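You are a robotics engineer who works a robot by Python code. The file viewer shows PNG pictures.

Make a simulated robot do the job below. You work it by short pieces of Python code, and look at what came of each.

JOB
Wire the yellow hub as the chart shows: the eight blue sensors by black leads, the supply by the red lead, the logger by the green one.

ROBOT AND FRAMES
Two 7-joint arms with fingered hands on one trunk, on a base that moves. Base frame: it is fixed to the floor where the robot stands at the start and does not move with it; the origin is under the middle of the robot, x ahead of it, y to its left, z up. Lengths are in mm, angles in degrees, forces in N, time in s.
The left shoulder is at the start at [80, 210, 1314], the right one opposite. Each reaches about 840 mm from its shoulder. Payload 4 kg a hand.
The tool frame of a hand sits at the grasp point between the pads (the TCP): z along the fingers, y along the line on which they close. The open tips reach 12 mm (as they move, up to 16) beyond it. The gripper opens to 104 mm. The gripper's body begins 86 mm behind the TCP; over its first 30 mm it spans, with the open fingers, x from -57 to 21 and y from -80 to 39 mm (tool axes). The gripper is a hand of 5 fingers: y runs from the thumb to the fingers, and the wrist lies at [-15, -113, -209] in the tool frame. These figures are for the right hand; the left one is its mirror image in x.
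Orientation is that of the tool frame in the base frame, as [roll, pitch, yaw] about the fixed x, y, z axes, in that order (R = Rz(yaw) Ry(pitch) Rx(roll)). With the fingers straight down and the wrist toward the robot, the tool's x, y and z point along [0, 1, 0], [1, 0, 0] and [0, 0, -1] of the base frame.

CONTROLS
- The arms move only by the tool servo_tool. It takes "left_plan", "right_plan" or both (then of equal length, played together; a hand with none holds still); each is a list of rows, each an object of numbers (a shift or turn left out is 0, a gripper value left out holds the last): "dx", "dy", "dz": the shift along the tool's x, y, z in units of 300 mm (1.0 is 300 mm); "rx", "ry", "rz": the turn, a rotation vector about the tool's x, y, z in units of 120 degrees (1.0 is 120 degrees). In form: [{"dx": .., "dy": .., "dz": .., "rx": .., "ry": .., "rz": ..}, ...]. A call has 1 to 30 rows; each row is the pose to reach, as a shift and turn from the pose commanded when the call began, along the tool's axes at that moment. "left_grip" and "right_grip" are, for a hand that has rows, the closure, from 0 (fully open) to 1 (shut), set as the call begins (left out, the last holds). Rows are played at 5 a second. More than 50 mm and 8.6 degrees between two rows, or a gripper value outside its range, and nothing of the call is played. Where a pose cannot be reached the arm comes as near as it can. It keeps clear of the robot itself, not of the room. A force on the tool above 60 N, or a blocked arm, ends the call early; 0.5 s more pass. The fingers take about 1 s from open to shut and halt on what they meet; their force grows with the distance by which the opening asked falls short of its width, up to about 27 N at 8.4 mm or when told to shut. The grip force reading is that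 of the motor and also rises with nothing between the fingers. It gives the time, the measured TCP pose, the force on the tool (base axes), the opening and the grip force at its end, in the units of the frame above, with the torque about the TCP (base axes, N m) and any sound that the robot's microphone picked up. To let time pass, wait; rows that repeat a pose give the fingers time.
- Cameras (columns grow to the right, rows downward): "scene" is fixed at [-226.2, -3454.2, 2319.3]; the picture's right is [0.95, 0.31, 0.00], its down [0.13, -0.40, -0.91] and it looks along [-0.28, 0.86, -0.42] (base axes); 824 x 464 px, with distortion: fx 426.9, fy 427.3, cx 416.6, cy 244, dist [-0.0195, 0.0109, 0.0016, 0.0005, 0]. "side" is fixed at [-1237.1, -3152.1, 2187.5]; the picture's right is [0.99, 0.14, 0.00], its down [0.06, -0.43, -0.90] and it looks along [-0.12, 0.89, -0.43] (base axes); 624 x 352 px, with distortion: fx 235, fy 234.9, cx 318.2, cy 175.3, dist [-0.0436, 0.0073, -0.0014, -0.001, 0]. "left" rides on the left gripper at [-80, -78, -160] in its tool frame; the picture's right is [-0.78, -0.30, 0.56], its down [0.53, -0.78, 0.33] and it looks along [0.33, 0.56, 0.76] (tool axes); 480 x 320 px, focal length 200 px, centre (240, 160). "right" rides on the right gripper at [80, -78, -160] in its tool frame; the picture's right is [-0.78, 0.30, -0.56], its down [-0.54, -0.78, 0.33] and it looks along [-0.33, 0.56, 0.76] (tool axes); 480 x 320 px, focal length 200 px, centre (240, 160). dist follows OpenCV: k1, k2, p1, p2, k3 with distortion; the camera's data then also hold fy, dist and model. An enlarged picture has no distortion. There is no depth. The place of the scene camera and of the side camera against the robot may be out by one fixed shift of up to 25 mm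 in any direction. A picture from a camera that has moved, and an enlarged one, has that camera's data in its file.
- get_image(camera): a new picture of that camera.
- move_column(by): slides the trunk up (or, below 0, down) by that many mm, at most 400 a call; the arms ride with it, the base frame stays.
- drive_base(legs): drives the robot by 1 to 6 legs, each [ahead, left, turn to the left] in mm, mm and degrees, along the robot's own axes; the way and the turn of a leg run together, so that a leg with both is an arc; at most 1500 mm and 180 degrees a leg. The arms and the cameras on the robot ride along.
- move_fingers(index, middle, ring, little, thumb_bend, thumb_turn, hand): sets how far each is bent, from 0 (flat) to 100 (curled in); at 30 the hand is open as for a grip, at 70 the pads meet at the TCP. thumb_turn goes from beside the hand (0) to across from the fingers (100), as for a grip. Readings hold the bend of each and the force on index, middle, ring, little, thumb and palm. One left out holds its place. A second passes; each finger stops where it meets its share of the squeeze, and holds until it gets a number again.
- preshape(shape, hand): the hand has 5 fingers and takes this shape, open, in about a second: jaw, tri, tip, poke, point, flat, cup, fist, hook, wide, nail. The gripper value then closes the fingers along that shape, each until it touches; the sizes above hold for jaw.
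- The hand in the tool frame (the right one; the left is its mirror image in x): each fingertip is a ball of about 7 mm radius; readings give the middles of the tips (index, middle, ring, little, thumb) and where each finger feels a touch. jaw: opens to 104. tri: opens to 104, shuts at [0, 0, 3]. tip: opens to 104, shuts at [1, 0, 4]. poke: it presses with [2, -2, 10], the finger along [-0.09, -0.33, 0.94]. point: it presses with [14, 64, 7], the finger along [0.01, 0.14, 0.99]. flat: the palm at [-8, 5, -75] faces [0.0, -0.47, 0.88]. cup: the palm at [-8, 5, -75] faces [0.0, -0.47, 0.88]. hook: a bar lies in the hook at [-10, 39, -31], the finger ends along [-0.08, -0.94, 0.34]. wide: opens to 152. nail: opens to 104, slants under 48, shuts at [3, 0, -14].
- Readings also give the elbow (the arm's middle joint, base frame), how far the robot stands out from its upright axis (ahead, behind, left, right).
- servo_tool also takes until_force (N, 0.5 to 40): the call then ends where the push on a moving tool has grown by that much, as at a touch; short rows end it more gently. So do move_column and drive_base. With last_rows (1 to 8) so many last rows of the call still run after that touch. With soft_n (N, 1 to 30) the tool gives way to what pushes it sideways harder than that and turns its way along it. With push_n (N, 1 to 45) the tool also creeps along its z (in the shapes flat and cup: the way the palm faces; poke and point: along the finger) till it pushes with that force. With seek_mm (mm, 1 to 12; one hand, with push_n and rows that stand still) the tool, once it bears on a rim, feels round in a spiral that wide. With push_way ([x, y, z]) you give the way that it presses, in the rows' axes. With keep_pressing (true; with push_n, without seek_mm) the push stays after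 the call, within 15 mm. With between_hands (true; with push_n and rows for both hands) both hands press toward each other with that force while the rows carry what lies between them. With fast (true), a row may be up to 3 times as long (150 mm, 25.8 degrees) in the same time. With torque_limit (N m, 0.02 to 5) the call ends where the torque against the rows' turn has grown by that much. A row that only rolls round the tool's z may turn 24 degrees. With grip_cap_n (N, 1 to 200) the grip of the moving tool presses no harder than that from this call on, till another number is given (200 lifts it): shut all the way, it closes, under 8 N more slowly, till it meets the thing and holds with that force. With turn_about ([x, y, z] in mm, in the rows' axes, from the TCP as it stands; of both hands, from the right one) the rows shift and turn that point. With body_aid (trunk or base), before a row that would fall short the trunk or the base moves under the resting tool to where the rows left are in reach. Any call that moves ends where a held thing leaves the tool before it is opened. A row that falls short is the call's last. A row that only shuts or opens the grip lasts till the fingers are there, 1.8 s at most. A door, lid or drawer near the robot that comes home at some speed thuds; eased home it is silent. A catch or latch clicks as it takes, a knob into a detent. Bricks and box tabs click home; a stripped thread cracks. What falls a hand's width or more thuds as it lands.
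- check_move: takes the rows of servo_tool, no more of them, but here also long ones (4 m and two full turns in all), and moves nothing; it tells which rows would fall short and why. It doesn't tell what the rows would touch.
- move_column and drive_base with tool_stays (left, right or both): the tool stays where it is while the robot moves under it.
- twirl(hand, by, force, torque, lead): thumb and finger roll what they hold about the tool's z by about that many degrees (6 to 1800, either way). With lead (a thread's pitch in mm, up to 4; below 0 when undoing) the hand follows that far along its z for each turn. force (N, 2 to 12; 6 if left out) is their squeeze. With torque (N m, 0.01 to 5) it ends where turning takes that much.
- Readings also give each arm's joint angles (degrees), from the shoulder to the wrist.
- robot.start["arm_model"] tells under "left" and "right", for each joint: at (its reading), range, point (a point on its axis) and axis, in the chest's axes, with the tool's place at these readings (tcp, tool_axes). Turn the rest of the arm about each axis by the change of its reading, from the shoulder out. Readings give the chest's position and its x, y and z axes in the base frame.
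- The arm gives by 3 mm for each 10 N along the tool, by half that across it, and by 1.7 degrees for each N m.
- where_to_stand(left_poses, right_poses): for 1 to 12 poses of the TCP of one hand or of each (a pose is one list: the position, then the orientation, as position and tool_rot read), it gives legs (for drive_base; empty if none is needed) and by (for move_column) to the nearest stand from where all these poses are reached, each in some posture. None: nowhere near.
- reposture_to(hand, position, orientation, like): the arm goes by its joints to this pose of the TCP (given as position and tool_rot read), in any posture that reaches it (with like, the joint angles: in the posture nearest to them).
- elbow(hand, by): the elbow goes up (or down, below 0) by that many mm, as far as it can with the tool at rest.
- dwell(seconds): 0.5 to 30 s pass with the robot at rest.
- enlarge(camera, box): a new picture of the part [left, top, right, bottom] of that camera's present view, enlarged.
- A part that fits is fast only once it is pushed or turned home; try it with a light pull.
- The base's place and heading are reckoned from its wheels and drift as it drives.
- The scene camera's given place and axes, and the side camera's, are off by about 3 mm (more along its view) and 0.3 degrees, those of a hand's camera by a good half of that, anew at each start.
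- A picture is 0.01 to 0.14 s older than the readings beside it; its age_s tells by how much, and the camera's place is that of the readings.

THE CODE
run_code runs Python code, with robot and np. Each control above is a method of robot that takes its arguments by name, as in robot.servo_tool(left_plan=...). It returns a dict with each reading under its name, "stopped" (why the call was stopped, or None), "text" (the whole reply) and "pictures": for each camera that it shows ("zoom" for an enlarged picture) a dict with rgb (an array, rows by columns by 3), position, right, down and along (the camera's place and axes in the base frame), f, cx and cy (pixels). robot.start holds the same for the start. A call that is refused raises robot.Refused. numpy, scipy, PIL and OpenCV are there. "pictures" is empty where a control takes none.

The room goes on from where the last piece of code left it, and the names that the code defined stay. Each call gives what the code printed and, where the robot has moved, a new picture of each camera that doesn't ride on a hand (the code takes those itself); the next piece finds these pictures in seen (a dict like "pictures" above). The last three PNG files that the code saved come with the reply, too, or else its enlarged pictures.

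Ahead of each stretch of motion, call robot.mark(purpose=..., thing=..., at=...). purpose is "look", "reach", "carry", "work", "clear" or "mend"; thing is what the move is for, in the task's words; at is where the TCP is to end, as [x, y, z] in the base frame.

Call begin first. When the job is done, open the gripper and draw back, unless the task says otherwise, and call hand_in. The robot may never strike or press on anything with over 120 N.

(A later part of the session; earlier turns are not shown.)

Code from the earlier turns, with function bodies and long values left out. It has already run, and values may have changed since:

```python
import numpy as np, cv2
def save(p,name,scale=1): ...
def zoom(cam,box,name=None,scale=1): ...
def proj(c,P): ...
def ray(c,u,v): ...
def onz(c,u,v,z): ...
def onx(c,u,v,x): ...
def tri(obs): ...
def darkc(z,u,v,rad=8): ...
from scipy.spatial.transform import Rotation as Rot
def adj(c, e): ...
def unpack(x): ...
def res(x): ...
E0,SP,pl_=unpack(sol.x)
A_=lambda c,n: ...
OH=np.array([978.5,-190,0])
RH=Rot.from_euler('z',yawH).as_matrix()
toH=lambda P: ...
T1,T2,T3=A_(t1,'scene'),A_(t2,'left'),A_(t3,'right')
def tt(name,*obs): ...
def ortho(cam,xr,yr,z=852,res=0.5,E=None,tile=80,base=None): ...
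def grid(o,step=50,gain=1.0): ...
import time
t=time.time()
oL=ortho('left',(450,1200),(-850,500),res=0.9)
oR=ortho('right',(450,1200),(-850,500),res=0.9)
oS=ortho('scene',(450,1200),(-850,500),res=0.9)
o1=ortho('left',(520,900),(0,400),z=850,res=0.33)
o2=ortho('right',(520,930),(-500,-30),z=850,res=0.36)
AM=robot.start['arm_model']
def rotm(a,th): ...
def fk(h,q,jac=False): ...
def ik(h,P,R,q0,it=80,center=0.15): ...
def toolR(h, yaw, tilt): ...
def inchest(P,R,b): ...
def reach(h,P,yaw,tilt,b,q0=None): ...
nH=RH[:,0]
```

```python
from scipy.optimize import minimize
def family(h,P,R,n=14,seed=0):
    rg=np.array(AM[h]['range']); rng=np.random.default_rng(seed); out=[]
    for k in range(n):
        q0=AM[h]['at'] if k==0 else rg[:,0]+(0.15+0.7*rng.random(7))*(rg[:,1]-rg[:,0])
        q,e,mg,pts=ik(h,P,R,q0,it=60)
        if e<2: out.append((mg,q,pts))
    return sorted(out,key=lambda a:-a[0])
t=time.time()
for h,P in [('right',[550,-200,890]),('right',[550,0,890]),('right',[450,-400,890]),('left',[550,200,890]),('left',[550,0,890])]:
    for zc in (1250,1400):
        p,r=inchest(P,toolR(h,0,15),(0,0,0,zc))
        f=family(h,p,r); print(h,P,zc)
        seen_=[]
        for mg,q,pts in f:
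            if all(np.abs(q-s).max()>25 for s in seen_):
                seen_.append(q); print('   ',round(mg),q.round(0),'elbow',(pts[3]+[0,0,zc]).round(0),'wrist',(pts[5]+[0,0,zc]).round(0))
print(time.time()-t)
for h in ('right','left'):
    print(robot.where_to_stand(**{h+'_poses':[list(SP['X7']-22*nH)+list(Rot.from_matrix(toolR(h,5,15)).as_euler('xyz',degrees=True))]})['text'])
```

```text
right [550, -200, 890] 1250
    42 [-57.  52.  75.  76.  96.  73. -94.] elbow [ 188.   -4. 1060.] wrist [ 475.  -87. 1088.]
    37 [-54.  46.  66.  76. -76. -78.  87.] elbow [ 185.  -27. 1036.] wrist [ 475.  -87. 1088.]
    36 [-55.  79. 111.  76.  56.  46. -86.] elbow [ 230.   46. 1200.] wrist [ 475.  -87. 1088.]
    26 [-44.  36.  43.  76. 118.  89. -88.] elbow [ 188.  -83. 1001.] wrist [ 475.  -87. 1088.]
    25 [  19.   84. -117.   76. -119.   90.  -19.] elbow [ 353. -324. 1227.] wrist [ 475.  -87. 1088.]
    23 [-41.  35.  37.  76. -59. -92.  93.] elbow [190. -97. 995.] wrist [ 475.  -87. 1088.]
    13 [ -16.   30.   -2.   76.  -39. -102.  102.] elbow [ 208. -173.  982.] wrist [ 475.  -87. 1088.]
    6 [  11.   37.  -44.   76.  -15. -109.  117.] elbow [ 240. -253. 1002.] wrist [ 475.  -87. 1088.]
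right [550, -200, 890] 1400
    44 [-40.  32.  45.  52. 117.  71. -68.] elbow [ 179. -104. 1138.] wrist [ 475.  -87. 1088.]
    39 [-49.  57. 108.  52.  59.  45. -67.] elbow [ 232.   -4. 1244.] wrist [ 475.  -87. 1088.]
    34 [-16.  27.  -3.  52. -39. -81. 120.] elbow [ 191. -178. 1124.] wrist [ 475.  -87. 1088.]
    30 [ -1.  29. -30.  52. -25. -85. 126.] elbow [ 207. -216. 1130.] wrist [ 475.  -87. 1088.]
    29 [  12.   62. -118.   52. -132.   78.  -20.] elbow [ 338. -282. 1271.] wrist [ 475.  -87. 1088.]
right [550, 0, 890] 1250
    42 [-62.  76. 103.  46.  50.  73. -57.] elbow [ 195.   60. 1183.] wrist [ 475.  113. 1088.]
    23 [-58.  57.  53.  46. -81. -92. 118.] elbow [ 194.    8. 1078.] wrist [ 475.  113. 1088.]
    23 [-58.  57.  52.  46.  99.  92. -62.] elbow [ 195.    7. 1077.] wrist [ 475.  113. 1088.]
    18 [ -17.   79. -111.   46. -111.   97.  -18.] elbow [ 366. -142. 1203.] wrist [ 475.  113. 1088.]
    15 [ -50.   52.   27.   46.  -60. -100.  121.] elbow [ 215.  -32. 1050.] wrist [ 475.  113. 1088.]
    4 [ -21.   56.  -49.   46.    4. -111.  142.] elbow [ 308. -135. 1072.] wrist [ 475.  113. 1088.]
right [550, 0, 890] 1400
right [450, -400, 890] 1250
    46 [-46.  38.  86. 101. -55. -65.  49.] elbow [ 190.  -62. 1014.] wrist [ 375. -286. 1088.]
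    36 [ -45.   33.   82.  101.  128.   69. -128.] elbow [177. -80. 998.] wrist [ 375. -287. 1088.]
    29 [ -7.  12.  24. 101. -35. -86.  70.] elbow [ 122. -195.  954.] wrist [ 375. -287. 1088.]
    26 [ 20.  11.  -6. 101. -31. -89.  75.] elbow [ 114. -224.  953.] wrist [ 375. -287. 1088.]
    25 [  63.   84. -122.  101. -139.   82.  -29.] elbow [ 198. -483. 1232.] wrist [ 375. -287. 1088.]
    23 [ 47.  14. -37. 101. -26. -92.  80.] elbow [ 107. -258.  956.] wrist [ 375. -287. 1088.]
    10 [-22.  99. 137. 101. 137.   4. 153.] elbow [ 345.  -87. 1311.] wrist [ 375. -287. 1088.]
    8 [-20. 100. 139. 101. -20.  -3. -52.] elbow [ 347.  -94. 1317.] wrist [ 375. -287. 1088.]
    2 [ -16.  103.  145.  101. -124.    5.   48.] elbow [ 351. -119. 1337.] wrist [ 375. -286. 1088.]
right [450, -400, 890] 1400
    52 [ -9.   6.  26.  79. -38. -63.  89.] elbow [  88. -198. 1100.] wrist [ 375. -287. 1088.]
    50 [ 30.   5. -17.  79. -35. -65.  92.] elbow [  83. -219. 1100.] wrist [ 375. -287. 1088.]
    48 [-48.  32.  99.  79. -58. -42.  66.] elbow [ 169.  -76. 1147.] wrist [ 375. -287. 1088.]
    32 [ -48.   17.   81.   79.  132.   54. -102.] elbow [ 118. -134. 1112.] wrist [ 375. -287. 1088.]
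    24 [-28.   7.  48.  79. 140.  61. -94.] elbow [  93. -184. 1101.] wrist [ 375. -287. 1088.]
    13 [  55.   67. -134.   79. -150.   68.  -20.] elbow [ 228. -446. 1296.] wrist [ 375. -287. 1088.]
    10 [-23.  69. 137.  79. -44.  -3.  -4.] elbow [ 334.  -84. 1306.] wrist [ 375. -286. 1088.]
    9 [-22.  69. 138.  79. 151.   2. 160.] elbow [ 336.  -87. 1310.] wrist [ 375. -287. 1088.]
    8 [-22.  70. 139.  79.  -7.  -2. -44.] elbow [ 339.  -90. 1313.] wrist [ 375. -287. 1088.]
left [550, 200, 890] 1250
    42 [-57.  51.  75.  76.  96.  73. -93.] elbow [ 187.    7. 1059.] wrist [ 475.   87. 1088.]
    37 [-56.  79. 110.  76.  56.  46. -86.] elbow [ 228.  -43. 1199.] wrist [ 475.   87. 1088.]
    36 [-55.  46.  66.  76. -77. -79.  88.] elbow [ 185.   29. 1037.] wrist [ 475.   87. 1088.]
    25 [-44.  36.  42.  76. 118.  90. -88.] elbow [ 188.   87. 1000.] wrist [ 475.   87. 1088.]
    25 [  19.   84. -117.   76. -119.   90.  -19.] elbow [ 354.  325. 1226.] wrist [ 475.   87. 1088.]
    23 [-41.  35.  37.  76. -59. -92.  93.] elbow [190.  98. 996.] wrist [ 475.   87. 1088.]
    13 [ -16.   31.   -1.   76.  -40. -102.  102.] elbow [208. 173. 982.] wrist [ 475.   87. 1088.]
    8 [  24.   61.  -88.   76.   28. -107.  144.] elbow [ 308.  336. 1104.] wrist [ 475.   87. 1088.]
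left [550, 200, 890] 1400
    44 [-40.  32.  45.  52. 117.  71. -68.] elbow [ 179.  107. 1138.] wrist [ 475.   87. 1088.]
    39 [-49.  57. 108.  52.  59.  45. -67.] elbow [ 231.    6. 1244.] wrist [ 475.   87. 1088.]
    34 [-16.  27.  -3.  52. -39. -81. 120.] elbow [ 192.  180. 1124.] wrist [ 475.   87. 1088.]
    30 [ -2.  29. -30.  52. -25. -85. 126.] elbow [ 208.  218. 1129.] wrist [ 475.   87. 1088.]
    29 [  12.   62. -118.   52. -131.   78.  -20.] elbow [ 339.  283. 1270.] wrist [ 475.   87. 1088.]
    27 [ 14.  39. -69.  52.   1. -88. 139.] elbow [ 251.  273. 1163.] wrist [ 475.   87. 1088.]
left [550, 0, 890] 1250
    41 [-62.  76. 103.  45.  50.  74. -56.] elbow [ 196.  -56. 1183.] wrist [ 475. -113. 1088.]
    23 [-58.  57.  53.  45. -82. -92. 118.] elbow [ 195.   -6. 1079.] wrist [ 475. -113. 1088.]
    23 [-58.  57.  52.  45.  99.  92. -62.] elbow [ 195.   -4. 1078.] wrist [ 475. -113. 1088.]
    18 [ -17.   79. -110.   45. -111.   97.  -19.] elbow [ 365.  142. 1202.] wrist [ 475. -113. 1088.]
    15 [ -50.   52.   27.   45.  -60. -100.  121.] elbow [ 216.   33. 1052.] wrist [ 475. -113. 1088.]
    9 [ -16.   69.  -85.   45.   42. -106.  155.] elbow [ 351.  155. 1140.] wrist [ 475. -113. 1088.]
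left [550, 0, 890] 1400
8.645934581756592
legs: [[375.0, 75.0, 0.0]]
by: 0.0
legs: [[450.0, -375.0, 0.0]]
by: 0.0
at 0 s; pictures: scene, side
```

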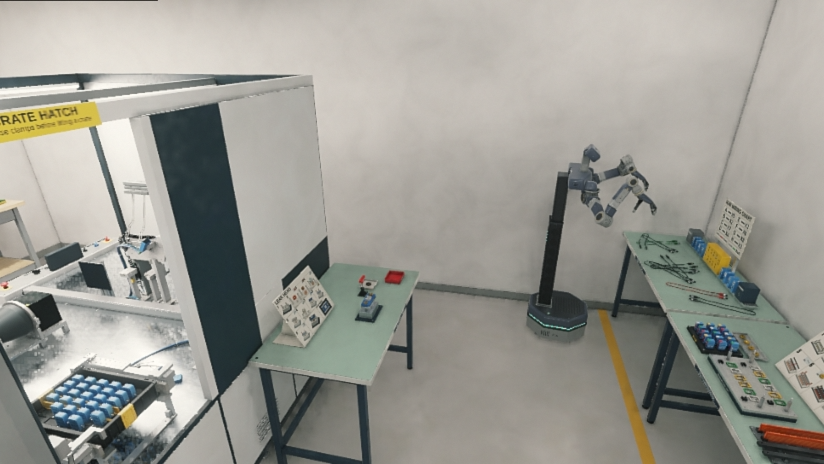

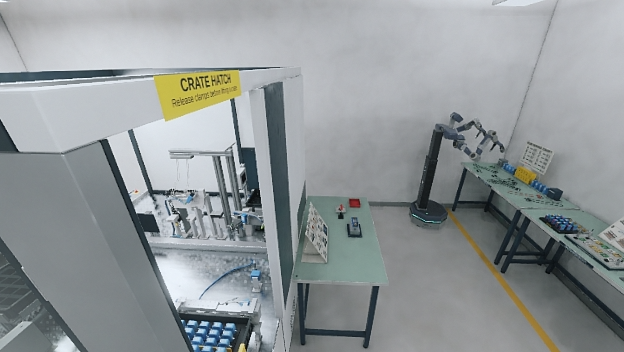

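```python
zr=A_(zoom('scene',[500,135,740,360]),'scene')
def draw(c,pts,name,scale=1.6,gain=1.0):
    im=cv2.resize(np.clip(c['rgb']*float(gain),0,255).astype(np.uint8),None,fx=scale,fy=scale,interpolation=cv2.INTER_CUBIC)
    for item in pts:
        P,col=item[0],item[1]
        P=np.atleast_2d(P); uv=((proj(c,P)+0.5)*scale-0.5)
        if len(P)==1: cv2.drawMarker(im,tuple(int(round(a)) for a in uv[0]),col,cv2.MARKER_CROSS,9,1)
        else: cv2.polylines(im,[np.round(uv*16).astype(np.int32)],False,col,1,cv2.LINE_AA,4)
        if len(item)>2: cv2.putText(im,item[2],(int(uv[0][0])+5,int(uv[0][1])-5),0,0.45,col,1,cv2.LINE_AA)
    save(im,name); return im
th=np.linspace(0,2*np.pi,40)
draw(zr,[([[0,0,0],[0,0,1400]],(255,0,0)),([[-200,0,846],[100,0,846]],(255,255,0)),([[-100,0,846]],(0,255,0)),(np.c_[270*np.cos(th),270*np.sin(th),0*th+100],(255,0,255))],'z1.png',1.8)
zr2=A_(zoom('scene',[595,225,760,440]),'scene'); draw(zr2,[],'z2.png',1.8)
for nm,uv in dict(legFL=(613,316),legFR=(644,407),legFR2=(651,421)).items():
    c=A_(seen['scene'],'scene') if 'seen' in globals() else A_(robot.start['pictures']['scene'],'scene')
    P=onz(c,*uv,0); print(nm,P.round(0),toH(P).round(0))
for nm,uv in dict(FL=(214,206),FR=(424,583),BR=(1021,648)).items():
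    P=onz(T1,uv[0]/1.5,uv[1]/1.5,846); print(nm,P.round(0),toH(P).round(0))
```

```text
legFL [521. 339.   0.] [-409.  567.    0.]
legFR [ 619. -813.    0.] [-412. -590.    0.]
legFR2 [ 644. -936.    0.] [-398. -715.    0.]
FL [469. 390. 846.] [-457.  622.  846.]
FR [ 574. -859.  846.] [-461. -631.  846.]
BR [1229. -804.  846.] [ 196. -633.  846.]
at 0 s; pictures: z1.png, z2.png
```

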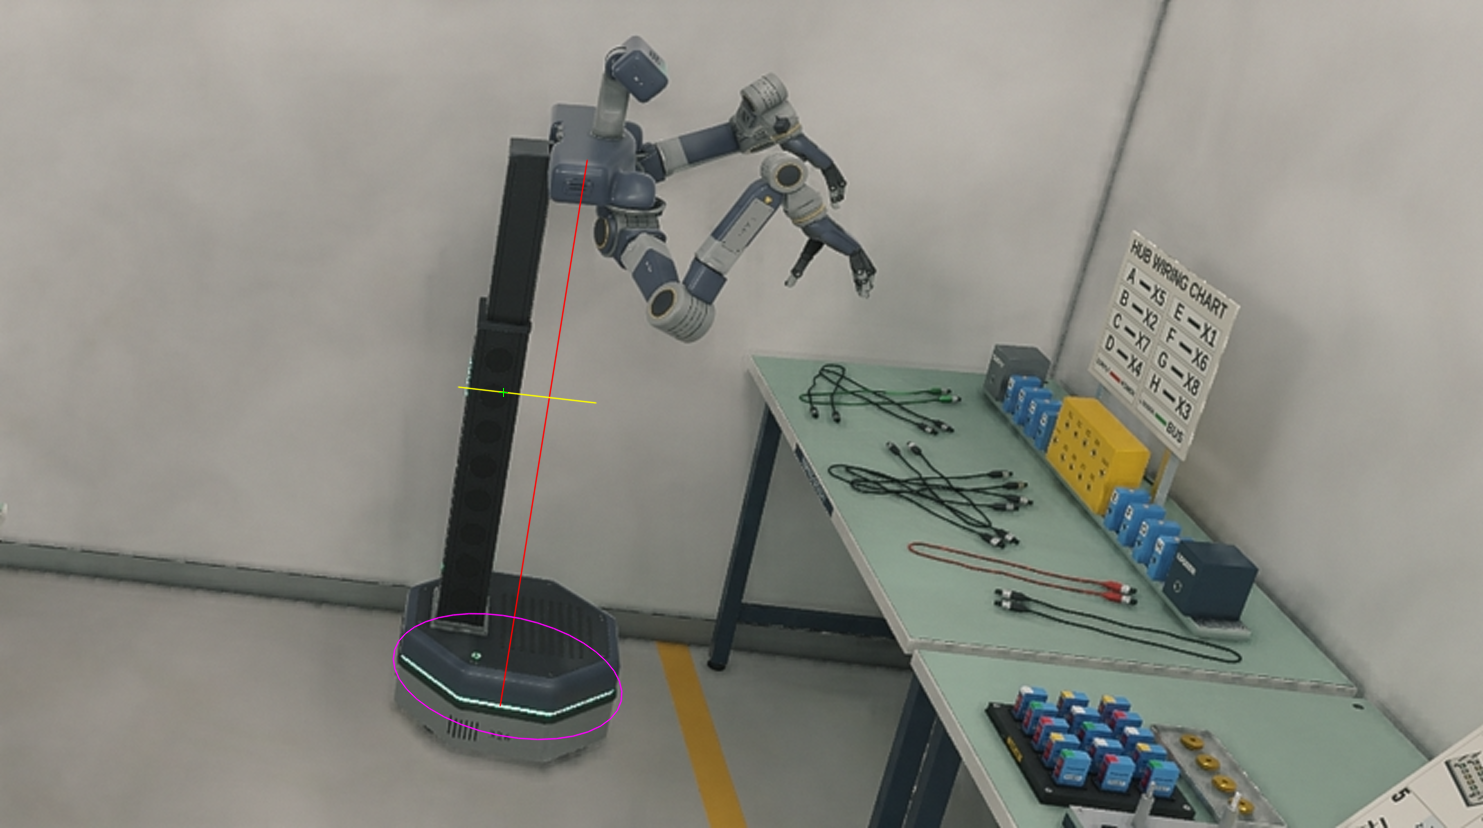

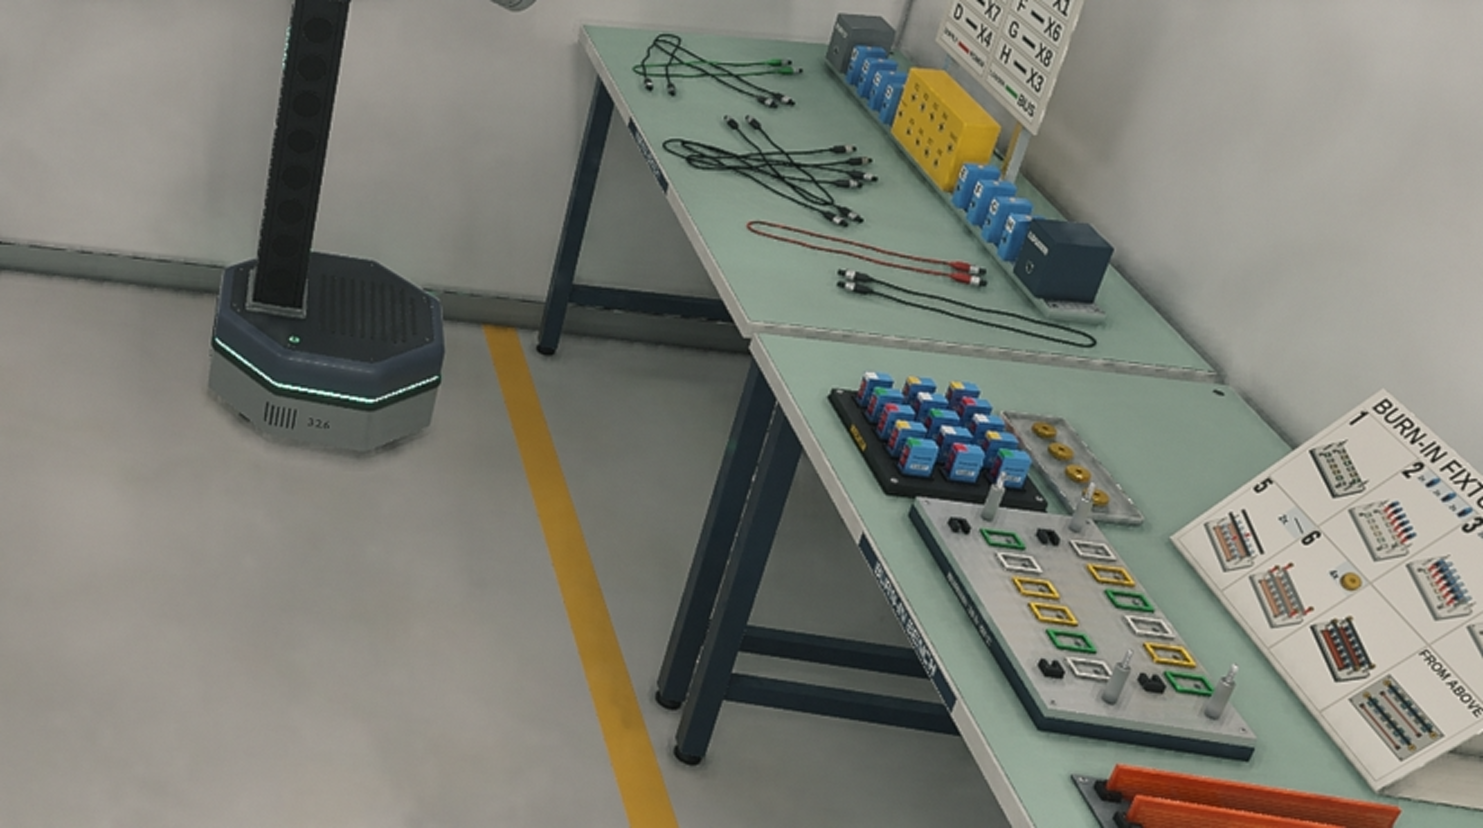

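```python
from scipy.spatial.transform import Slerp
for nm,uv in dict(wallL1=(480,325),wallL2=(100,283),wallL3=(690,349)).items():
    P=onz(zr2,uv[0]/1.8,uv[1]/1.8,0); print(nm,P.round(0),toH(P).round(0))
ST=dict(robot.start)
def upd(r):
    for k,v in r.items():
        if k!='pictures': ST[k]=v
    return r
def pose(h): return np.array(ST[h+'_position'],float),Rot.from_euler('xyz',ST[h+'_tool_rot'],degrees=True).as_matrix()
def row(P0,R0,P,R):
    d=R0.T@(np.asarray(P)-P0)/300; w=np.degrees(Rot.from_matrix(R0.T@R).as_rotvec())/120
    return dict(dx=float(d[0]),dy=float(d[1]),dz=float(d[2]),rx=float(w[0]),ry=float(w[1]),rz=float(w[2]))
def fromH(p): return OH+RH@np.asarray(p,float)
def virt(h,uvz,yaw,tilt,b):
    # pose, in today's frame, that equals hub-frame pose (uvz,yaw) seen from stand b=(u,v,heading,chest z)
    Rb=Rot.from_euler('z',b[2],degrees=True).as_matrix()
    p=Rb.T@(np.array(uvz,float)-[b[0],b[1],b[3]]); r=Rb.T@toolR(h,yaw,tilt)
    x,y,hd=ST['robot x, y, heading']; Rn=Rot.from_euler('z',hd,degrees=True).as_matrix()
    return Rn@p+[x,y,ST['chest position'][2]],Rn@r
SH={k:toH(v) for k,v in SP.items()}
for k in SH: SH[k][0]=0
print({k:v.round(1).tolist() for k,v in SH.items()})
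def vcheck(h,seq,b,tilt=20):
    P0,R0=pose(h); rows=[row(P0,R0,*virt(h,s[:3],s[3],tilt,b)) for s in seq]
    return robot.check_move(**{h+'_plan':rows})
ins=lambda k:[-22,SH[k][1],SH[k][2],0]
seq=[[-100,-100,1100,60],[-88,-3,857,19],ins('X7'),[-100,50,857,19],ins('C'),[-105,-65,857,-13],ins('X8'),[-143,-103,857,0],ins('G')]
for b in [(-510,200,0,1312),(-510,200,0,1380),(-480,220,0,1380)]:
    print(b,vcheck('right',seq,b)['text'])
```

```text
wallL1 [386. 417.   0.] [-538.  656.    0.]
wallL2 [-562.  334.    0.] [-1489.   655.     0.]
wallL3 [875. 456.   0.] [-47. 652.   0.]
{'SUPPLY': [0.0, 452.9, 900.4], 'A': [0.0, 361.3, 900.7], 'B': [0.0, 299.0, 900.6], 'C': [0.0, 236.9, 900.6], 'D': [0.0, 174.6, 900.7], 'POWER': [0.0, 104.5, 915.5], 'X1': [0.0, 75.5, 963.8], 'X2': [0.0, 32.4, 963.8], 'X3': [0.0, -10.9, 963.8], 'X4': [0.0, -54.0, 963.8], 'X5': [0.0, 54.1, 900.5], 'X6': [0.0, 10.9, 900.5], 'X7': [0.0, -32.3, 900.6], 'X8': [0.0, -75.5, 900.6], 'BUS': [0.0, -104.5, 945.8], 'E': [0.0, -174.8, 900.6], 'F': [0.0, -237.1, 900.6], 'G': [0.0, -299.3, 900.6], 'H': [0.0, -361.6, 900.7], 'LOGGER': [0.0, -452.2, 901.0]}
(-510, 200, 0, 1312) right hand would fall short: row 7 (row 7: joint 1 at its end (1 is at the shoulder); short by 18.0 mm and 2.0 degrees; another posture of the arm reaches the last pose; with body_aid the robot looks for a place from which the rows are in reach)
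right fingertips at the last pose, as now bent (base frame): [[489.0, -560.0, 901.0], [473.0, -561.0, 895.0], [456.0, -561.0, 893.0], [435.0, -559.0, 905.0], [483.0, -443.0, 900.0]]
(-510, 200, 0, 1380) right hand would fall short: row 5, 7 (row 5: joint 1 at its end (1 is at the shoulder); short by 16.0 mm and 2.0 degrees; another posture of the arm reaches the last pose; with body_aid the robot looks for a place from which the rows are in reach)
right fingertips at the last pose, as now bent (base frame): [[489.0, -560.0, 833.0], [473.0, -561.0, 827.0], [456.0, -561.0, 825.0], [436.0, -559.0, 837.0], [483.0, -443.0, 832.0]]
(-480, 220, 0, 1380) every row is in reach
right fingertips at the last pose, as now bent (base frame): [[459.0, -580.0, 833.0], [443.0, -581.0, 827.0], [426.0, -581.0, 825.0], [406.0, -579.0, 837.0], [453.0, -463.0, 832.0]]
at 0 s; pictures: scene, side
```

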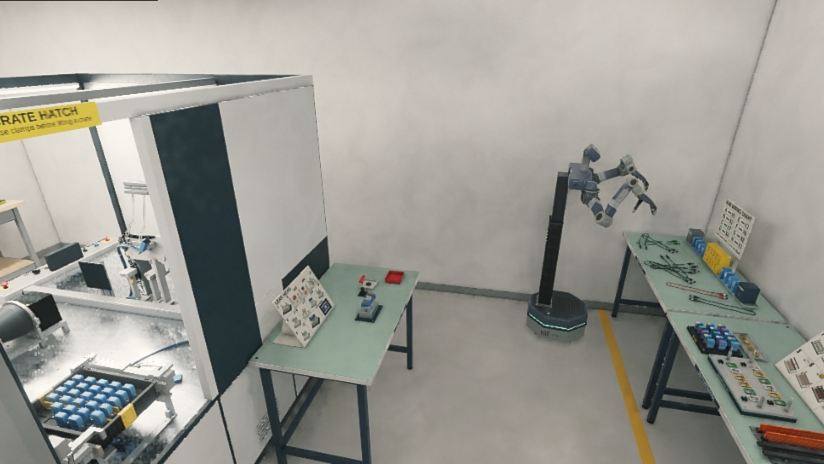

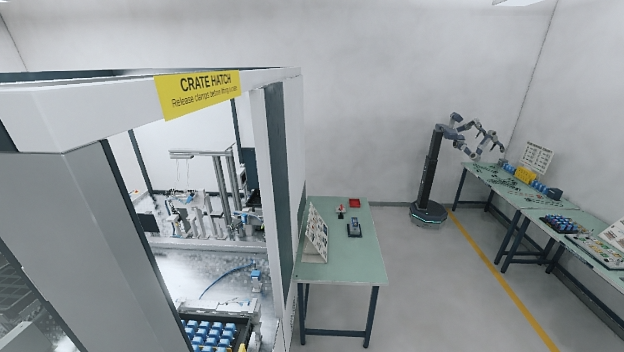

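```python
def track(h,seq,b,q0=None,tilt=20,start=None,center=0.05,verbose=True):
    q=np.array(ST[h+'_joint angles'] if q0 is None else q0,float); p0,r0=fk(h,q); out=[]
    Rb=Rot.from_euler('z',b[2],degrees=True).as_matrix()
    for s in seq:
        p1=Rb.T@(np.array(s[:3],float)-[b[0],b[1],b[3]])-[6,0,0]; r1=Rb.T@toolR(h,s[3],s[4] if len(s)>4 else tilt)
        sl=Slerp([0,1],Rot.from_matrix([r0,r1])); n=int(max(np.linalg.norm(p1-p0)/30,np.degrees(Rot.from_matrix(r0.T@r1).magnitude())/6))+1
        for a in np.linspace(0,1,n+1)[1:]:
            rg=np.array(AM[h]['range']); mid=rg.mean(1); hw=(rg[:,1]-rg[:,0])/2
            P,R=p0+a*(p1-p0),sl(a).as_matrix()
            for k in range(5):
                p,r,J,pts=fk(h,q,True); e=np.r_[P-p,200*Rot.from_matrix(R@r.T).as_rotvec()]
                Ji=J.T@np.linalg.inv(J@J.T+25*np.eye(6)); g=-((q-mid)/hw)**5*center
                q=np.clip(q+np.degrees(Ji@e+(np.eye(7)-Ji@J)@g),rg[:,0],rg[:,1])
        p,r,J,pts=fk(h,q,True); err=np.linalg.norm(np.r_[P-p,200*Rot.from_matrix(R@r.T).as_rotvec()])
        mg=np.min(np.minimum(q-rg[:,0],rg[:,1]-q)); el=Rb@(pts[3]+[6,0,0])+[b[0],b[1],b[3]]
        out.append((err,mg,q.copy(),el))
        if verbose: print('  ',np.round(s,0),'err %.1f margin %d'%(err,mg),q.round(0),'elbow',el.round(0))
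        p0,r0=p1,r1
    return out
seq2=seq+[[-237,140,857,95],ins('X5'),[-280,132,857,92],ins('A')]
for b in [(-510,200,0,1312),(-560,200,0,1312),(-560,230,0,1350),(-600,240,0,1312)]:
    print(b,vcheck('right',seq2,b)['text'].split('\n')[0]); track('right',seq2,b)
```

```text
(-510, 200, 0, 1312) right hand would fall short: row 7, 10, 12, 13 (row 7: joint 1 at its end (1 is at the shoulder); short by 18.0 mm and 2.0 degrees; the last pose is in reach with the trunk moved by -100.0 mm; with body_aid the robot looks for a place from which the rows are in reach)
   [-100 -100 1100   60] err 0.0 margin 16 [ 89.  43. -70. 130.  41. -92.  50.] elbow [-443. -206. 1087.]
   [-88  -3 857  19] err 0.0 margin 23 [  84.   20. -123.  100.  -24.  -87.  120.] elbow [-431. -123. 1035.]
   [-22. -32. 901.   0.] err 0.0 margin 13 [  36.   22.  -68.   89.  -21. -102.  123.] elbow [-350.  -86. 1033.]
   [-100   50  857   19] err 0.0 margin 42 [ 47. -18. -64.  98. -54. -72. 100.] elbow [-508.   53. 1030.]
   [-22. 237. 901.   0.] err 0.0 margin 0 [ 106.  -54. -110.   49.  -92.  -85.  130.] elbow [-379.  226. 1130.]
   [-105  -65  857  -13] err 0.0 margin 20 [ 87. -28. -74.  94. -67. -72. 106.] elbow [-455.  137. 1051.]
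   [-22. -76. 901.   0.] err 35.4 margin 0 [107. -31. -94.  92. -63. -66.  84.] elbow [-400.  146. 1056.]
   [-143 -103  857    0] err 0.0 margin 36 [ 67. -30. -46. 106. -54. -56.  86.] elbow [-503.  133. 1058.]
   [ -22. -299.  901.    0.] err 0.0 margin 42 [ 65.  24. -49.  82. -14. -71.  85.] elbow [-393. -114. 1033.]
   [-237  140  857   95] err 0.0 margin 19 [ 29. -46. -21. 116.  20. -45. -27.] elbow [-630.   97. 1118.]
   [-22.  54. 900.   0.] err 0.0 margin 5 [102. -55. -80.  82. -96. -58. 102.] elbow [-395.  239. 1144.]
   [-280  132  857   92] err 0.0 margin 17 [-17. -48.  -9. 119.  -7. -30.  30.] elbow [-652.  -82. 1128.]
   [-22. 361. 901.   0.] err 140.9 margin 0 [ 107.  -66. -106.    2. -109.  -93.  161.] elbow [-366.  257. 1185.]
(-560, 200, 0, 1312) right hand would fall short: row 11, 12, 13 (row 11: joint 1 at its end (1 is at the shoulder); short by 17.0 mm and 6.0 degrees; no clear posture reaches the last pose from here; it does with the base 71.0 mm ahead and 71.0 to the left; it does with the tool turned by [28.0, 0.0, 10.0] degrees about the base axes; with body_aid the robot looks for a place from which the rows are in reach)
   [-100 -100 1100   60] err 0.0 margin 26 [ 79.  48. -68. 121.  40. -88.  54.] elbow [-452. -226. 1107.]
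   [-88  -3 857  19] err 0.0 margin 35 [ 61.   6. -84.  92. -33. -79. 104.] elbow [-479.  -45. 1014.]
   [-22. -32. 901.   0.] err 0.0 margin 16 [ 25.  30. -59.  78. -15. -99. 124.] elbow [-354.  -85. 1049.]
   [-100   50  857   19] err 0.0 margin 28 [ 35.   7. -69.  90. -34. -86. 112.] elbow [-464.  -41. 1014.]
   [-22. 237. 901.   0.] err 0.0 margin 12 [ -32.   53.  -40.   35.   -5. -102.  149.] elbow [-275.  102. 1119.]
   [-105  -65  857  -13] err 0.0 margin 19 [ 11.   9. -28.  85. -37. -96. 123.] elbow [-448.  -24. 1014.]
   [-22. -76. 901.   0.] err 0.0 margin 25 [ 11.  20. -25.  80. -32. -90. 107.] elbow [-392.  -34. 1025.]
   [-143 -103  857    0] err 0.0 margin 37 [ 19.  -6. -21.  98. -41. -77. 102.] elbow [-527.    1. 1016.]
   [ -22. -299.  901.    0.] err 0.0 margin 47 [ 32.  26.  -9.  71. -25. -67.  78.] elbow [-380.  -72. 1035.]
   [-237  140  857   95] err 0.0 margin 34 [ 11. -30. -18. 112.  12. -47.  -2.] elbow [-642.   16. 1062.]
   [-22.  54. 900.   0.] err 54.7 margin 0 [ 107.  -47. -100.   72.  -85.  -68.  103.] elbow [-432.  204. 1104.]
   [-280  132  857   92] err 0.0 margin 27 [ -4. -39. -11. 116.   7. -38.  11.] elbow [-680.  -27. 1091.]
   [-22. 361. 901.   0.] err 162.8 margin 0 [ 107.  -66. -109.    2. -112.  -94.  169.] elbow [-416.  257. 1184.]
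(-560, 230, 0, 1350) right hand would fall short: row 11, 12, 13 (row 11: joint 1 at its end (1 is at the shoulder); short by 21.0 mm and 9.0 degrees; the last pose is in reach with the trunk moved by -150.0 mm; with body_aid the robot looks for a place from which the rows are in reach)
   [-100 -100 1100   60] err 0.0 margin 23 [ 84.  38. -67. 117.  35. -84.  41.] elbow [-476. -156. 1108.]
   [-88  -3 857  19] err 0.0 margin 22 [  84.    6. -102.   86.  -34.  -69.  104.] elbow [-492.  -15. 1053.]
   [-22. -32. 901.   0.] err 117.4 margin 0 [107. -39. -94.  77. -74. -56.  90.] elbow [-441.  206. 1116.]
   [-100   50  857   19] err 0.0 margin 25 [ 82. -27. -75.  86. -61. -52.  89.] elbow [-515.  156. 1084.]
   [-22. 237. 901.   0.] err 88.0 margin 0 [ 107.  -56. -102.   39. -102.  -75.  133.] elbow [-423.  262. 1179.]
   [-105  -65  857  -13] err 27.6 margin 0 [107. -31. -85.  79. -72. -61. 105.] elbow [-450.  176. 1094.]
   [-22. -76. 901.   0.] err 149.6 margin 0 [107. -38. -92.  80. -69. -53.  82.] elbow [-442.  202. 1113.]
   [-143 -103  857    0] err 0.0 margin 22 [ 85. -20. -62.  91. -51. -55.  88.] elbow [-504.  129. 1071.]
   [ -22. -299.  901.    0.] err 0.0 margin 45 [ 61.  39. -62.  61.  -4. -63.  99.] elbow [-405. -145. 1111.]
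   [-237  140  857   95] err 0.0 margin 29 [ 47. -36. -26. 105.  25. -52. -40.] elbow [-613.  157. 1119.]
   [-22.  54. 900.   0.] err 119.3 margin 0 [107. -66. -51.  72.  29.  29. -56.] elbow [-410.  293. 1240.]
   [-280  132  857   92] err 12.3 margin 0 [ -58.  -42.   14.  109.  164.   31. -115.] elbow [-594. -159. 1140.]
   [-22. 361. 901.   0.] err 669.9 margin 0 [-107.    2.  125.   78.  -89.  115.   98.] elbow [-499.   40. 1051.]
(-600, 240, 0, 1312) right hand would fall short: row 11, 12, 13 (row 11: joint 1 at its end (1 is at the shoulder); short by 50.0 mm and 20.0 degrees; no clear posture reaches the last pose from here; it does with the base 71.0 mm ahead and 71.0 to the left; it does with the tool turned by [28.0, 0.0, 10.0] degrees about the base axes; with body_aid the robot looks for a place from which the rows are in reach)
   [-100 -100 1100   60] err 0.0 margin 30 [ 74.  50. -61. 109.  42. -85.  46.] elbow [-472. -188. 1112.]
   [-88  -3 857  19] err 0.0 margin 37 [ 51.  17. -74.  86. -23. -77. 105.] elbow [-480.  -44. 1024.]
   [-22. -32. 901.   0.] err 0.0 margin 22 [ 26.  36. -56.  70. -12. -92. 120.] elbow [-374.  -56. 1063.]
   [-100   50  857   19] err 0.0 margin 32 [ 36.  13. -66.  86. -28. -82. 109.] elbow [-477.  -20. 1019.]
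   [-22. 237. 901.   0.] err 0.0 margin 17 [-26.  54. -40.  33.  -6. -98. 145.] elbow [-302.  123. 1123.]
   [-105  -65  857  -13] err 0.0 margin 23 [ 18.  16. -30.  77. -33. -91. 120.] elbow [-455.    1. 1020.]
   [-22. -76. 901.   0.] err 0.0 margin 30 [ 17.  28. -28.  71. -27. -85. 106.] elbow [-399.  -14. 1040.]
   [-143 -103  857    0] err 0.0 margin 40 [ 28.   2. -25.  91. -36. -75.  98.] elbow [-527.   27. 1012.]
   [ -22. -299.  901.    0.] err 0.0 margin 52 [ 36.  38. -16.  55. -21. -62.  81.] elbow [-384.  -71. 1063.]
   [-237  140  857   95] err 0.0 margin 38 [ 30. -24. -22. 109.  21. -56. -17.] elbow [-639.   92. 1045.]
   [-22.  54. 900.   0.] err 0.0 margin 17 [  9.  38. -50.  65. -13. -98. 128.] elbow [-349.  -11. 1067.]
   [-280  132  857   92] err 0.0 margin 33 [ 11. -32.  -8. 114.  22. -48. -11.] elbow [-690.   63. 1068.]
   [-22. 361. 901.   0.] err 236.3 margin 0 [ 107.  -66. -108.    2. -112.  -89.  155.] elbow [-456.  297. 1185.]
at 0 s; pictures: scene, side
```

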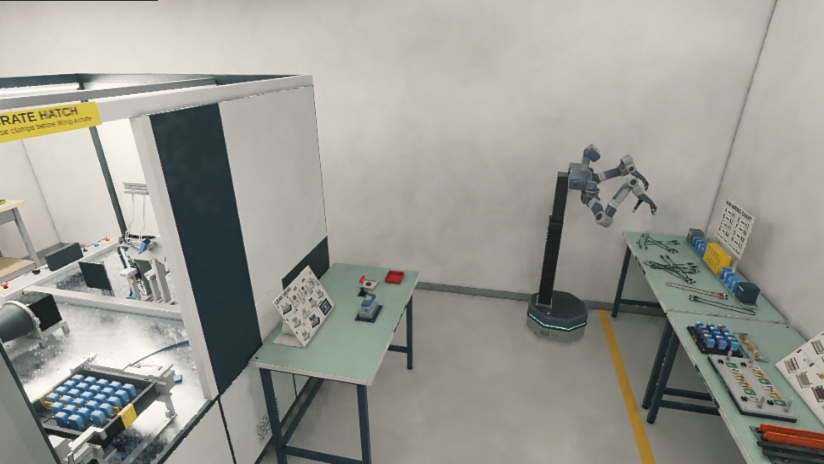

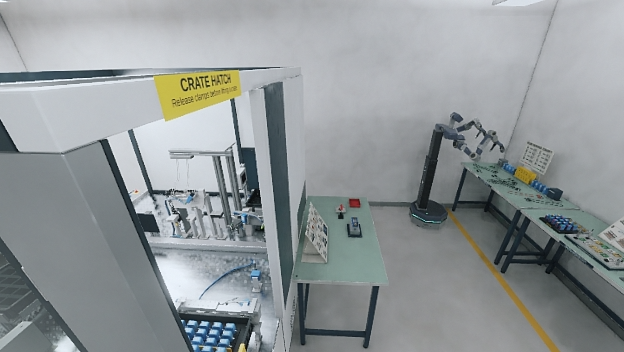

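```python
robot.mark(purpose='reach',thing='black lead plug in front of the hub',at=[885,-196,857])
r=upd(robot.preshape(shape='tip',hand='right')); print(r['text'])
c=robot.get_image(camera='right')['pictures']['right']; save(c,'z1.png',2)
zh=A_(zoom('scene',[610,165,670,225],'z2.png',1.5),'scene')
```

```text
time_s: 0.9
left_position: [427.4, -10.6, 1351.6]
left_tool_rot: [-179.9, 0.0, 90.1]
left_ft_force: [1.0, 0.2, 0.6]
left_wrist_torque: [-0.01, -0.02, 0.01]
left_width: 103.6
left_grasp_force: 0.3
left_shape: jaw
left_bend: [30.0, 30.0, 30.0, 30.0, 30.0, 97.0]
left_finger forces: [0.0, 0.1, 0.0, 0.1, 0.0, 0.1]
left_fingertips: [[-5.8, 58.0, 3.5], [10.8, 59.4, 4.3], [27.4, 60.3, -0.3], [43.0, 56.5, -19.6], [-0.1, -59.3, 2.1]]
left_joint angles: [9.0, 113.8, -58.4, 90.1, 75.8, -115.5, 75.5]
left_elbow: [356.6, 271.2, 1425.6]
right_position: [418.4, -419.9, 1309.6]
right_tool_rot: [-179.9, -0.1, 90.0]
right_ft_force: [0.3, 0.2, 0.0]
right_wrist_torque: [-0.01, -0.01, -0.02]
right_width: 103.0
right_grasp_force: 0.0
right_shape: tip
right_bend: [31.0, 90.0, 92.0, 92.0, 30.0, 97.0]
right_finger forces: [0.0, 0.0, 0.0, 0.0, 0.1, 0.1]
right_fingertips: [[1.1, 57.8, 2.9], [-9.1, -2.5, -42.8], [-25.1, -7.7, -50.1], [-36.2, -8.6, -55.6], [0.2, -58.3, 2.3]]
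right_joint angles: [70.4, 82.1, -28.5, 94.9, 72.4, -115.1, 8.0]
right_elbow: [168.8, -491.5, 1253.8]
trunk travel left (down, up): [-689.0, 151.0]
robot x, y, heading: [-3.4, -1.5, -0.0]
stands out: [504.0, 270.0, 335.0, 556.0]
chest position: [3.0, -1.5, 1312.2]
chest axes: [[1.0, 0.0, -0.0023], [0.0, 1.0, 0.0013], [0.0023, -0.0013, 1.0]]
at 1 s; pictures: scene, side, z1.png, z2.png
```

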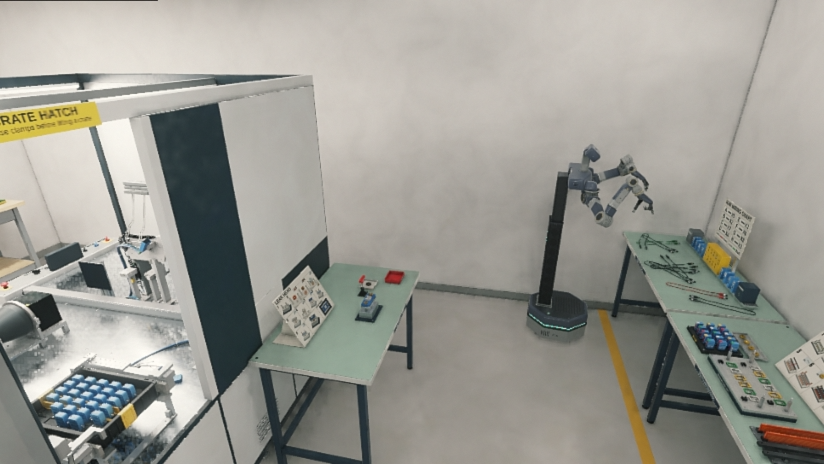

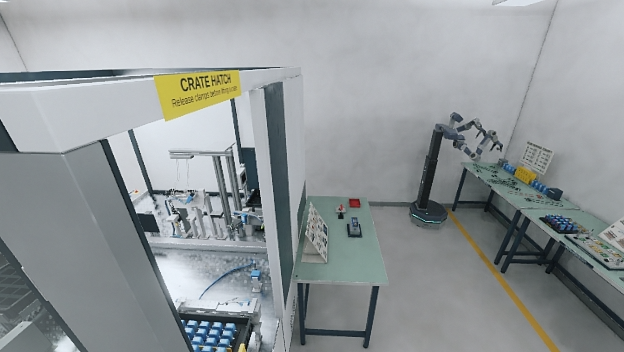

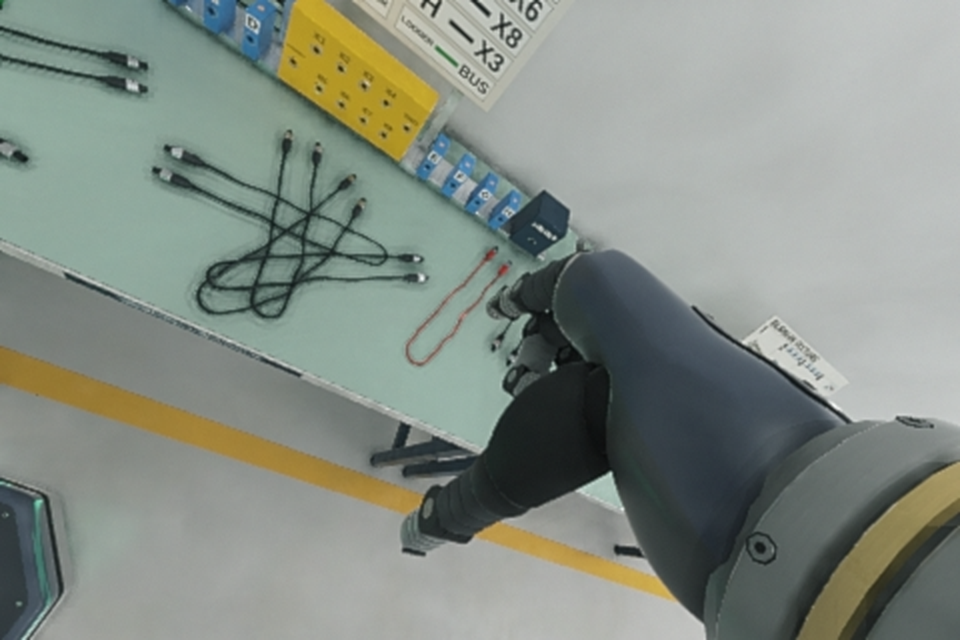

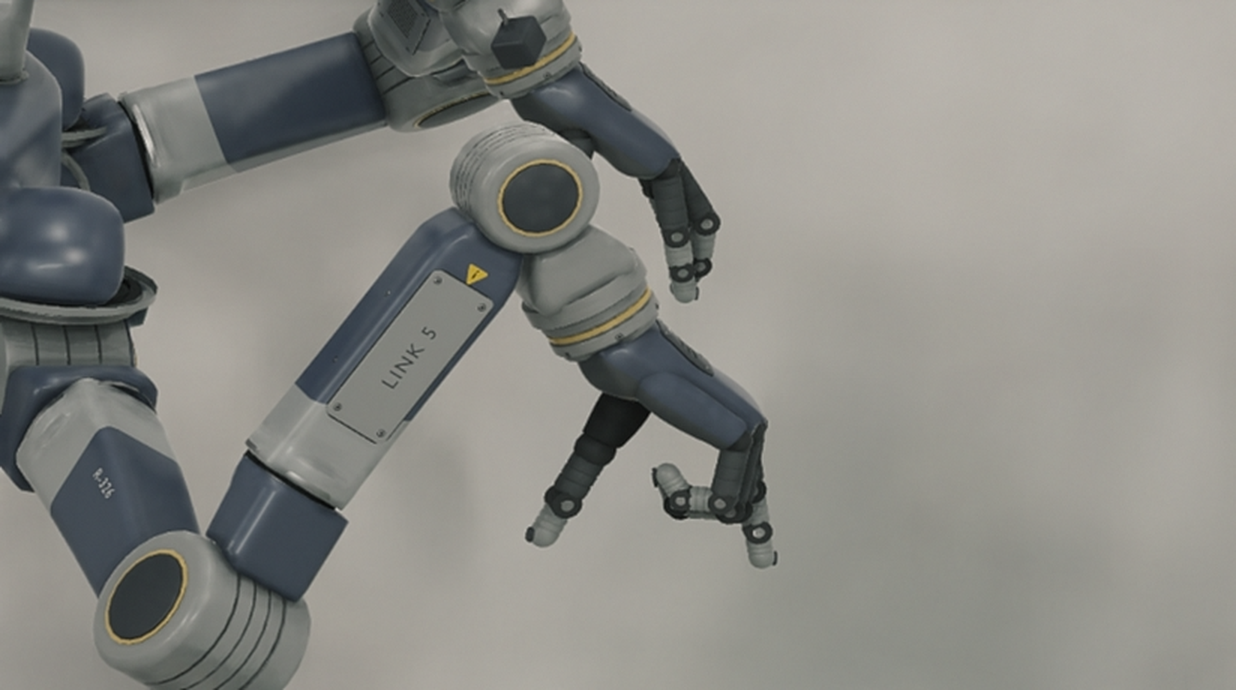

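```python
TILT=25
seqR=[[-150,-130,1000,20],[-143,-103,857,0],ins('G'),[-105,-65,857,-13],ins('X8'),[-88,-3,857,19],ins('F'),[-100,50,857,19],ins('X6'),[-237,140,857,95],ins('X7'),[-280,132,857,92],ins('C'),[-178,-228,857,-57],ins('X3'),[-211,-250,857,-57],ins('H')]
for b in [(-600,220,0,1312),(-600,220,0,1250),(-630,240,0,1250),(-600,240,-10,1280),(-620,240,0,1200)]:
    print(b,vcheck('right',seqR,b,tilt=TILT)['text'].split('\n')[0]); o=track('right',seqR,b,tilt=TILT,verbose=False,center=0.1)
    print('   ',[(round(a[0]),round(a[1])) for a in o]); print('   q4',[round(a[2][3]) for a in o],'elbow z',[round(a[3][2]) for a in o])
```

```text
Traceback (most recent call last):
  File "code18", line 5, in <module>
    print(b,vcheck('right',seqR,b,tilt=TILT)['text'].split('\n')[0]); o=track('right',seqR,b,tilt=TILT,verbose=False,center=0.1)
            ~~~~~~^^^^^^^^^^^^^^^^^^^^^^^^^^
  File "code15", line 26, in vcheck
    return robot.check_move(**{h+'_plan':rows})
           ~~~~~~~~~~~~~~~~^^^^^^^^^^^^^^^^^^^^
Refused: row 16 goes too far
at 1 s; pictures: scene, side
```

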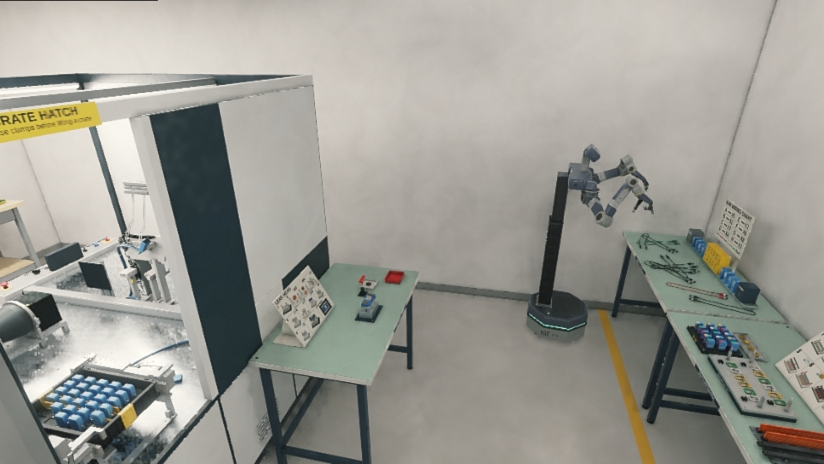

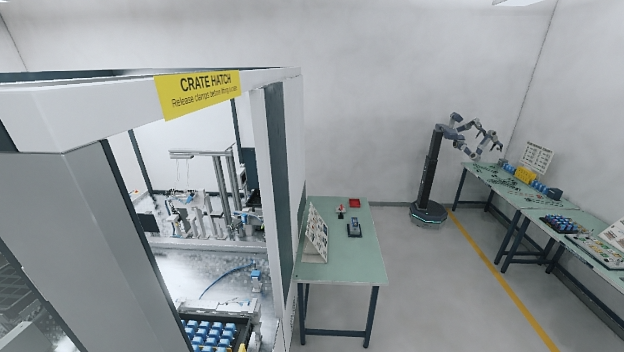

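```python
for b in [(-600,220,0,1312),(-600,220,0,1250),(-630,240,0,1250),(-600,240,-10,1280),(-620,240,0,1200)]:
    print(b,vcheck('right',seqR[:13],b,tilt=TILT)['text'].split('\n')[0][:230]); 
    print('   ',vcheck('right',seqR[:3]+seqR[13:],b,tilt=TILT)['text'].split('\n')[0][:230]); 
    o=track('right',seqR,b,tilt=TILT,verbose=False,center=0.1)
    print('   ',[(round(a[0]),round(a[1])) for a in o]); print('   q4',[round(a[2][3]) for a in o],'elbow z',[round(a[3][2]) for a in o])
```

```text
(-600, 220, 0, 1312) right hand would fall short: row 12, 13 (row 12: joint 3 at its end (1 is at the shoulder); short by 33.0 mm and 9.0 degrees; another posture of the arm reaches the last pose; with body_aid the robot looks for a place from which t
    every row is in reach
    [(0, 14), (0, 20), (0, 51), (0, 22), (0, 30), (0, 46), (0, 47), (0, 39), (0, 24), (0, 40), (0, 29), (0, 35), (0, 20), (0, 23), (0, 32), (0, 34), (0, 49)]
   q4 [118, 93, 61, 79, 74, 87, 68, 87, 70, 107, 73, 112, 31, 68, 79, 74, 51] elbow z [1049, 1027, 1080, 1022, 1041, 1013, 1043, 1013, 1042, 1039, 1035, 1066, 1116, 1031, 1048, 1042, 1098]
(-600, 220, 0, 1250) every row is in reach
    every row is in reach
    [(0, 19), (0, 23), (0, 43), (0, 13), (0, 21), (0, 35), (0, 38), (0, 29), (0, 16), (0, 29), (0, 21), (0, 23), (0, 12), (0, 24), (0, 37), (0, 38), (0, 58)]
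   q4 [123, 103, 69, 88, 82, 97, 76, 96, 78, 118, 80, 124, 42, 77, 85, 84, 60] elbow z [1055, 979, 1033, 965, 987, 952, 988, 952, 985, 974, 977, 1003, 1050, 992, 1035, 1021, 1068]
(-630, 240, 0, 1250) every row is in reach
    every row is in reach
    [(0, 23), (0, 26), (0, 47), (0, 16), (0, 25), (0, 37), (0, 42), (0, 32), (0, 20), (0, 33), (0, 25), (0, 26), (0, 16), (0, 25), (0, 38), (0, 38), (0, 45)]
   q4 [116, 97, 58, 82, 74, 92, 66, 92, 71, 114, 73, 121, 37, 69, 78, 75, 47] elbow z [1055, 980, 1051, 975, 1001, 957, 1006, 955, 996, 963, 988, 983, 1061, 1003, 1038, 1026, 1087]
(-600, 240, -10, 1280) every row is in reach
    every row is in reach
    [(0, 26), (0, 30), (0, 51), (0, 19), (0, 29), (0, 41), (0, 46), (0, 36), (0, 24), (0, 39), (0, 29), (0, 33), (0, 23), (0, 25), (0, 37), (0, 36), (0, 41)]
   q4 [113, 91, 54, 76, 68, 85, 62, 85, 65, 108, 67, 114, 25, 63, 73, 70, 43] elbow z [1072, 1004, 1076, 1005, 1029, 988, 1034, 986, 1026, 992, 1019, 1012, 1106, 1024, 1052, 1041, 1104]
(-620, 240, 0, 1200) every row is in reach
    every row is in reach
    [(0, 18), (0, 15), (0, 40), (0, 6), (0, 16), (0, 27), (0, 33), (0, 23), (0, 13), (0, 24), (0, 19), (0, 17), (0, 10), (0, 29), (0, 41), (0, 39), (0, 53)]
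   q4 [119, 105, 66, 90, 81, 100, 74, 100, 79, 123, 80, 130, 47, 77, 83, 83, 55] elbow z [1068, 980, 1031, 939, 966, 914, 965, 908, 952, 910, 943, 931, 1008, 985, 1035, 1006, 1062]
at 1 s; pictures: scene, side
```

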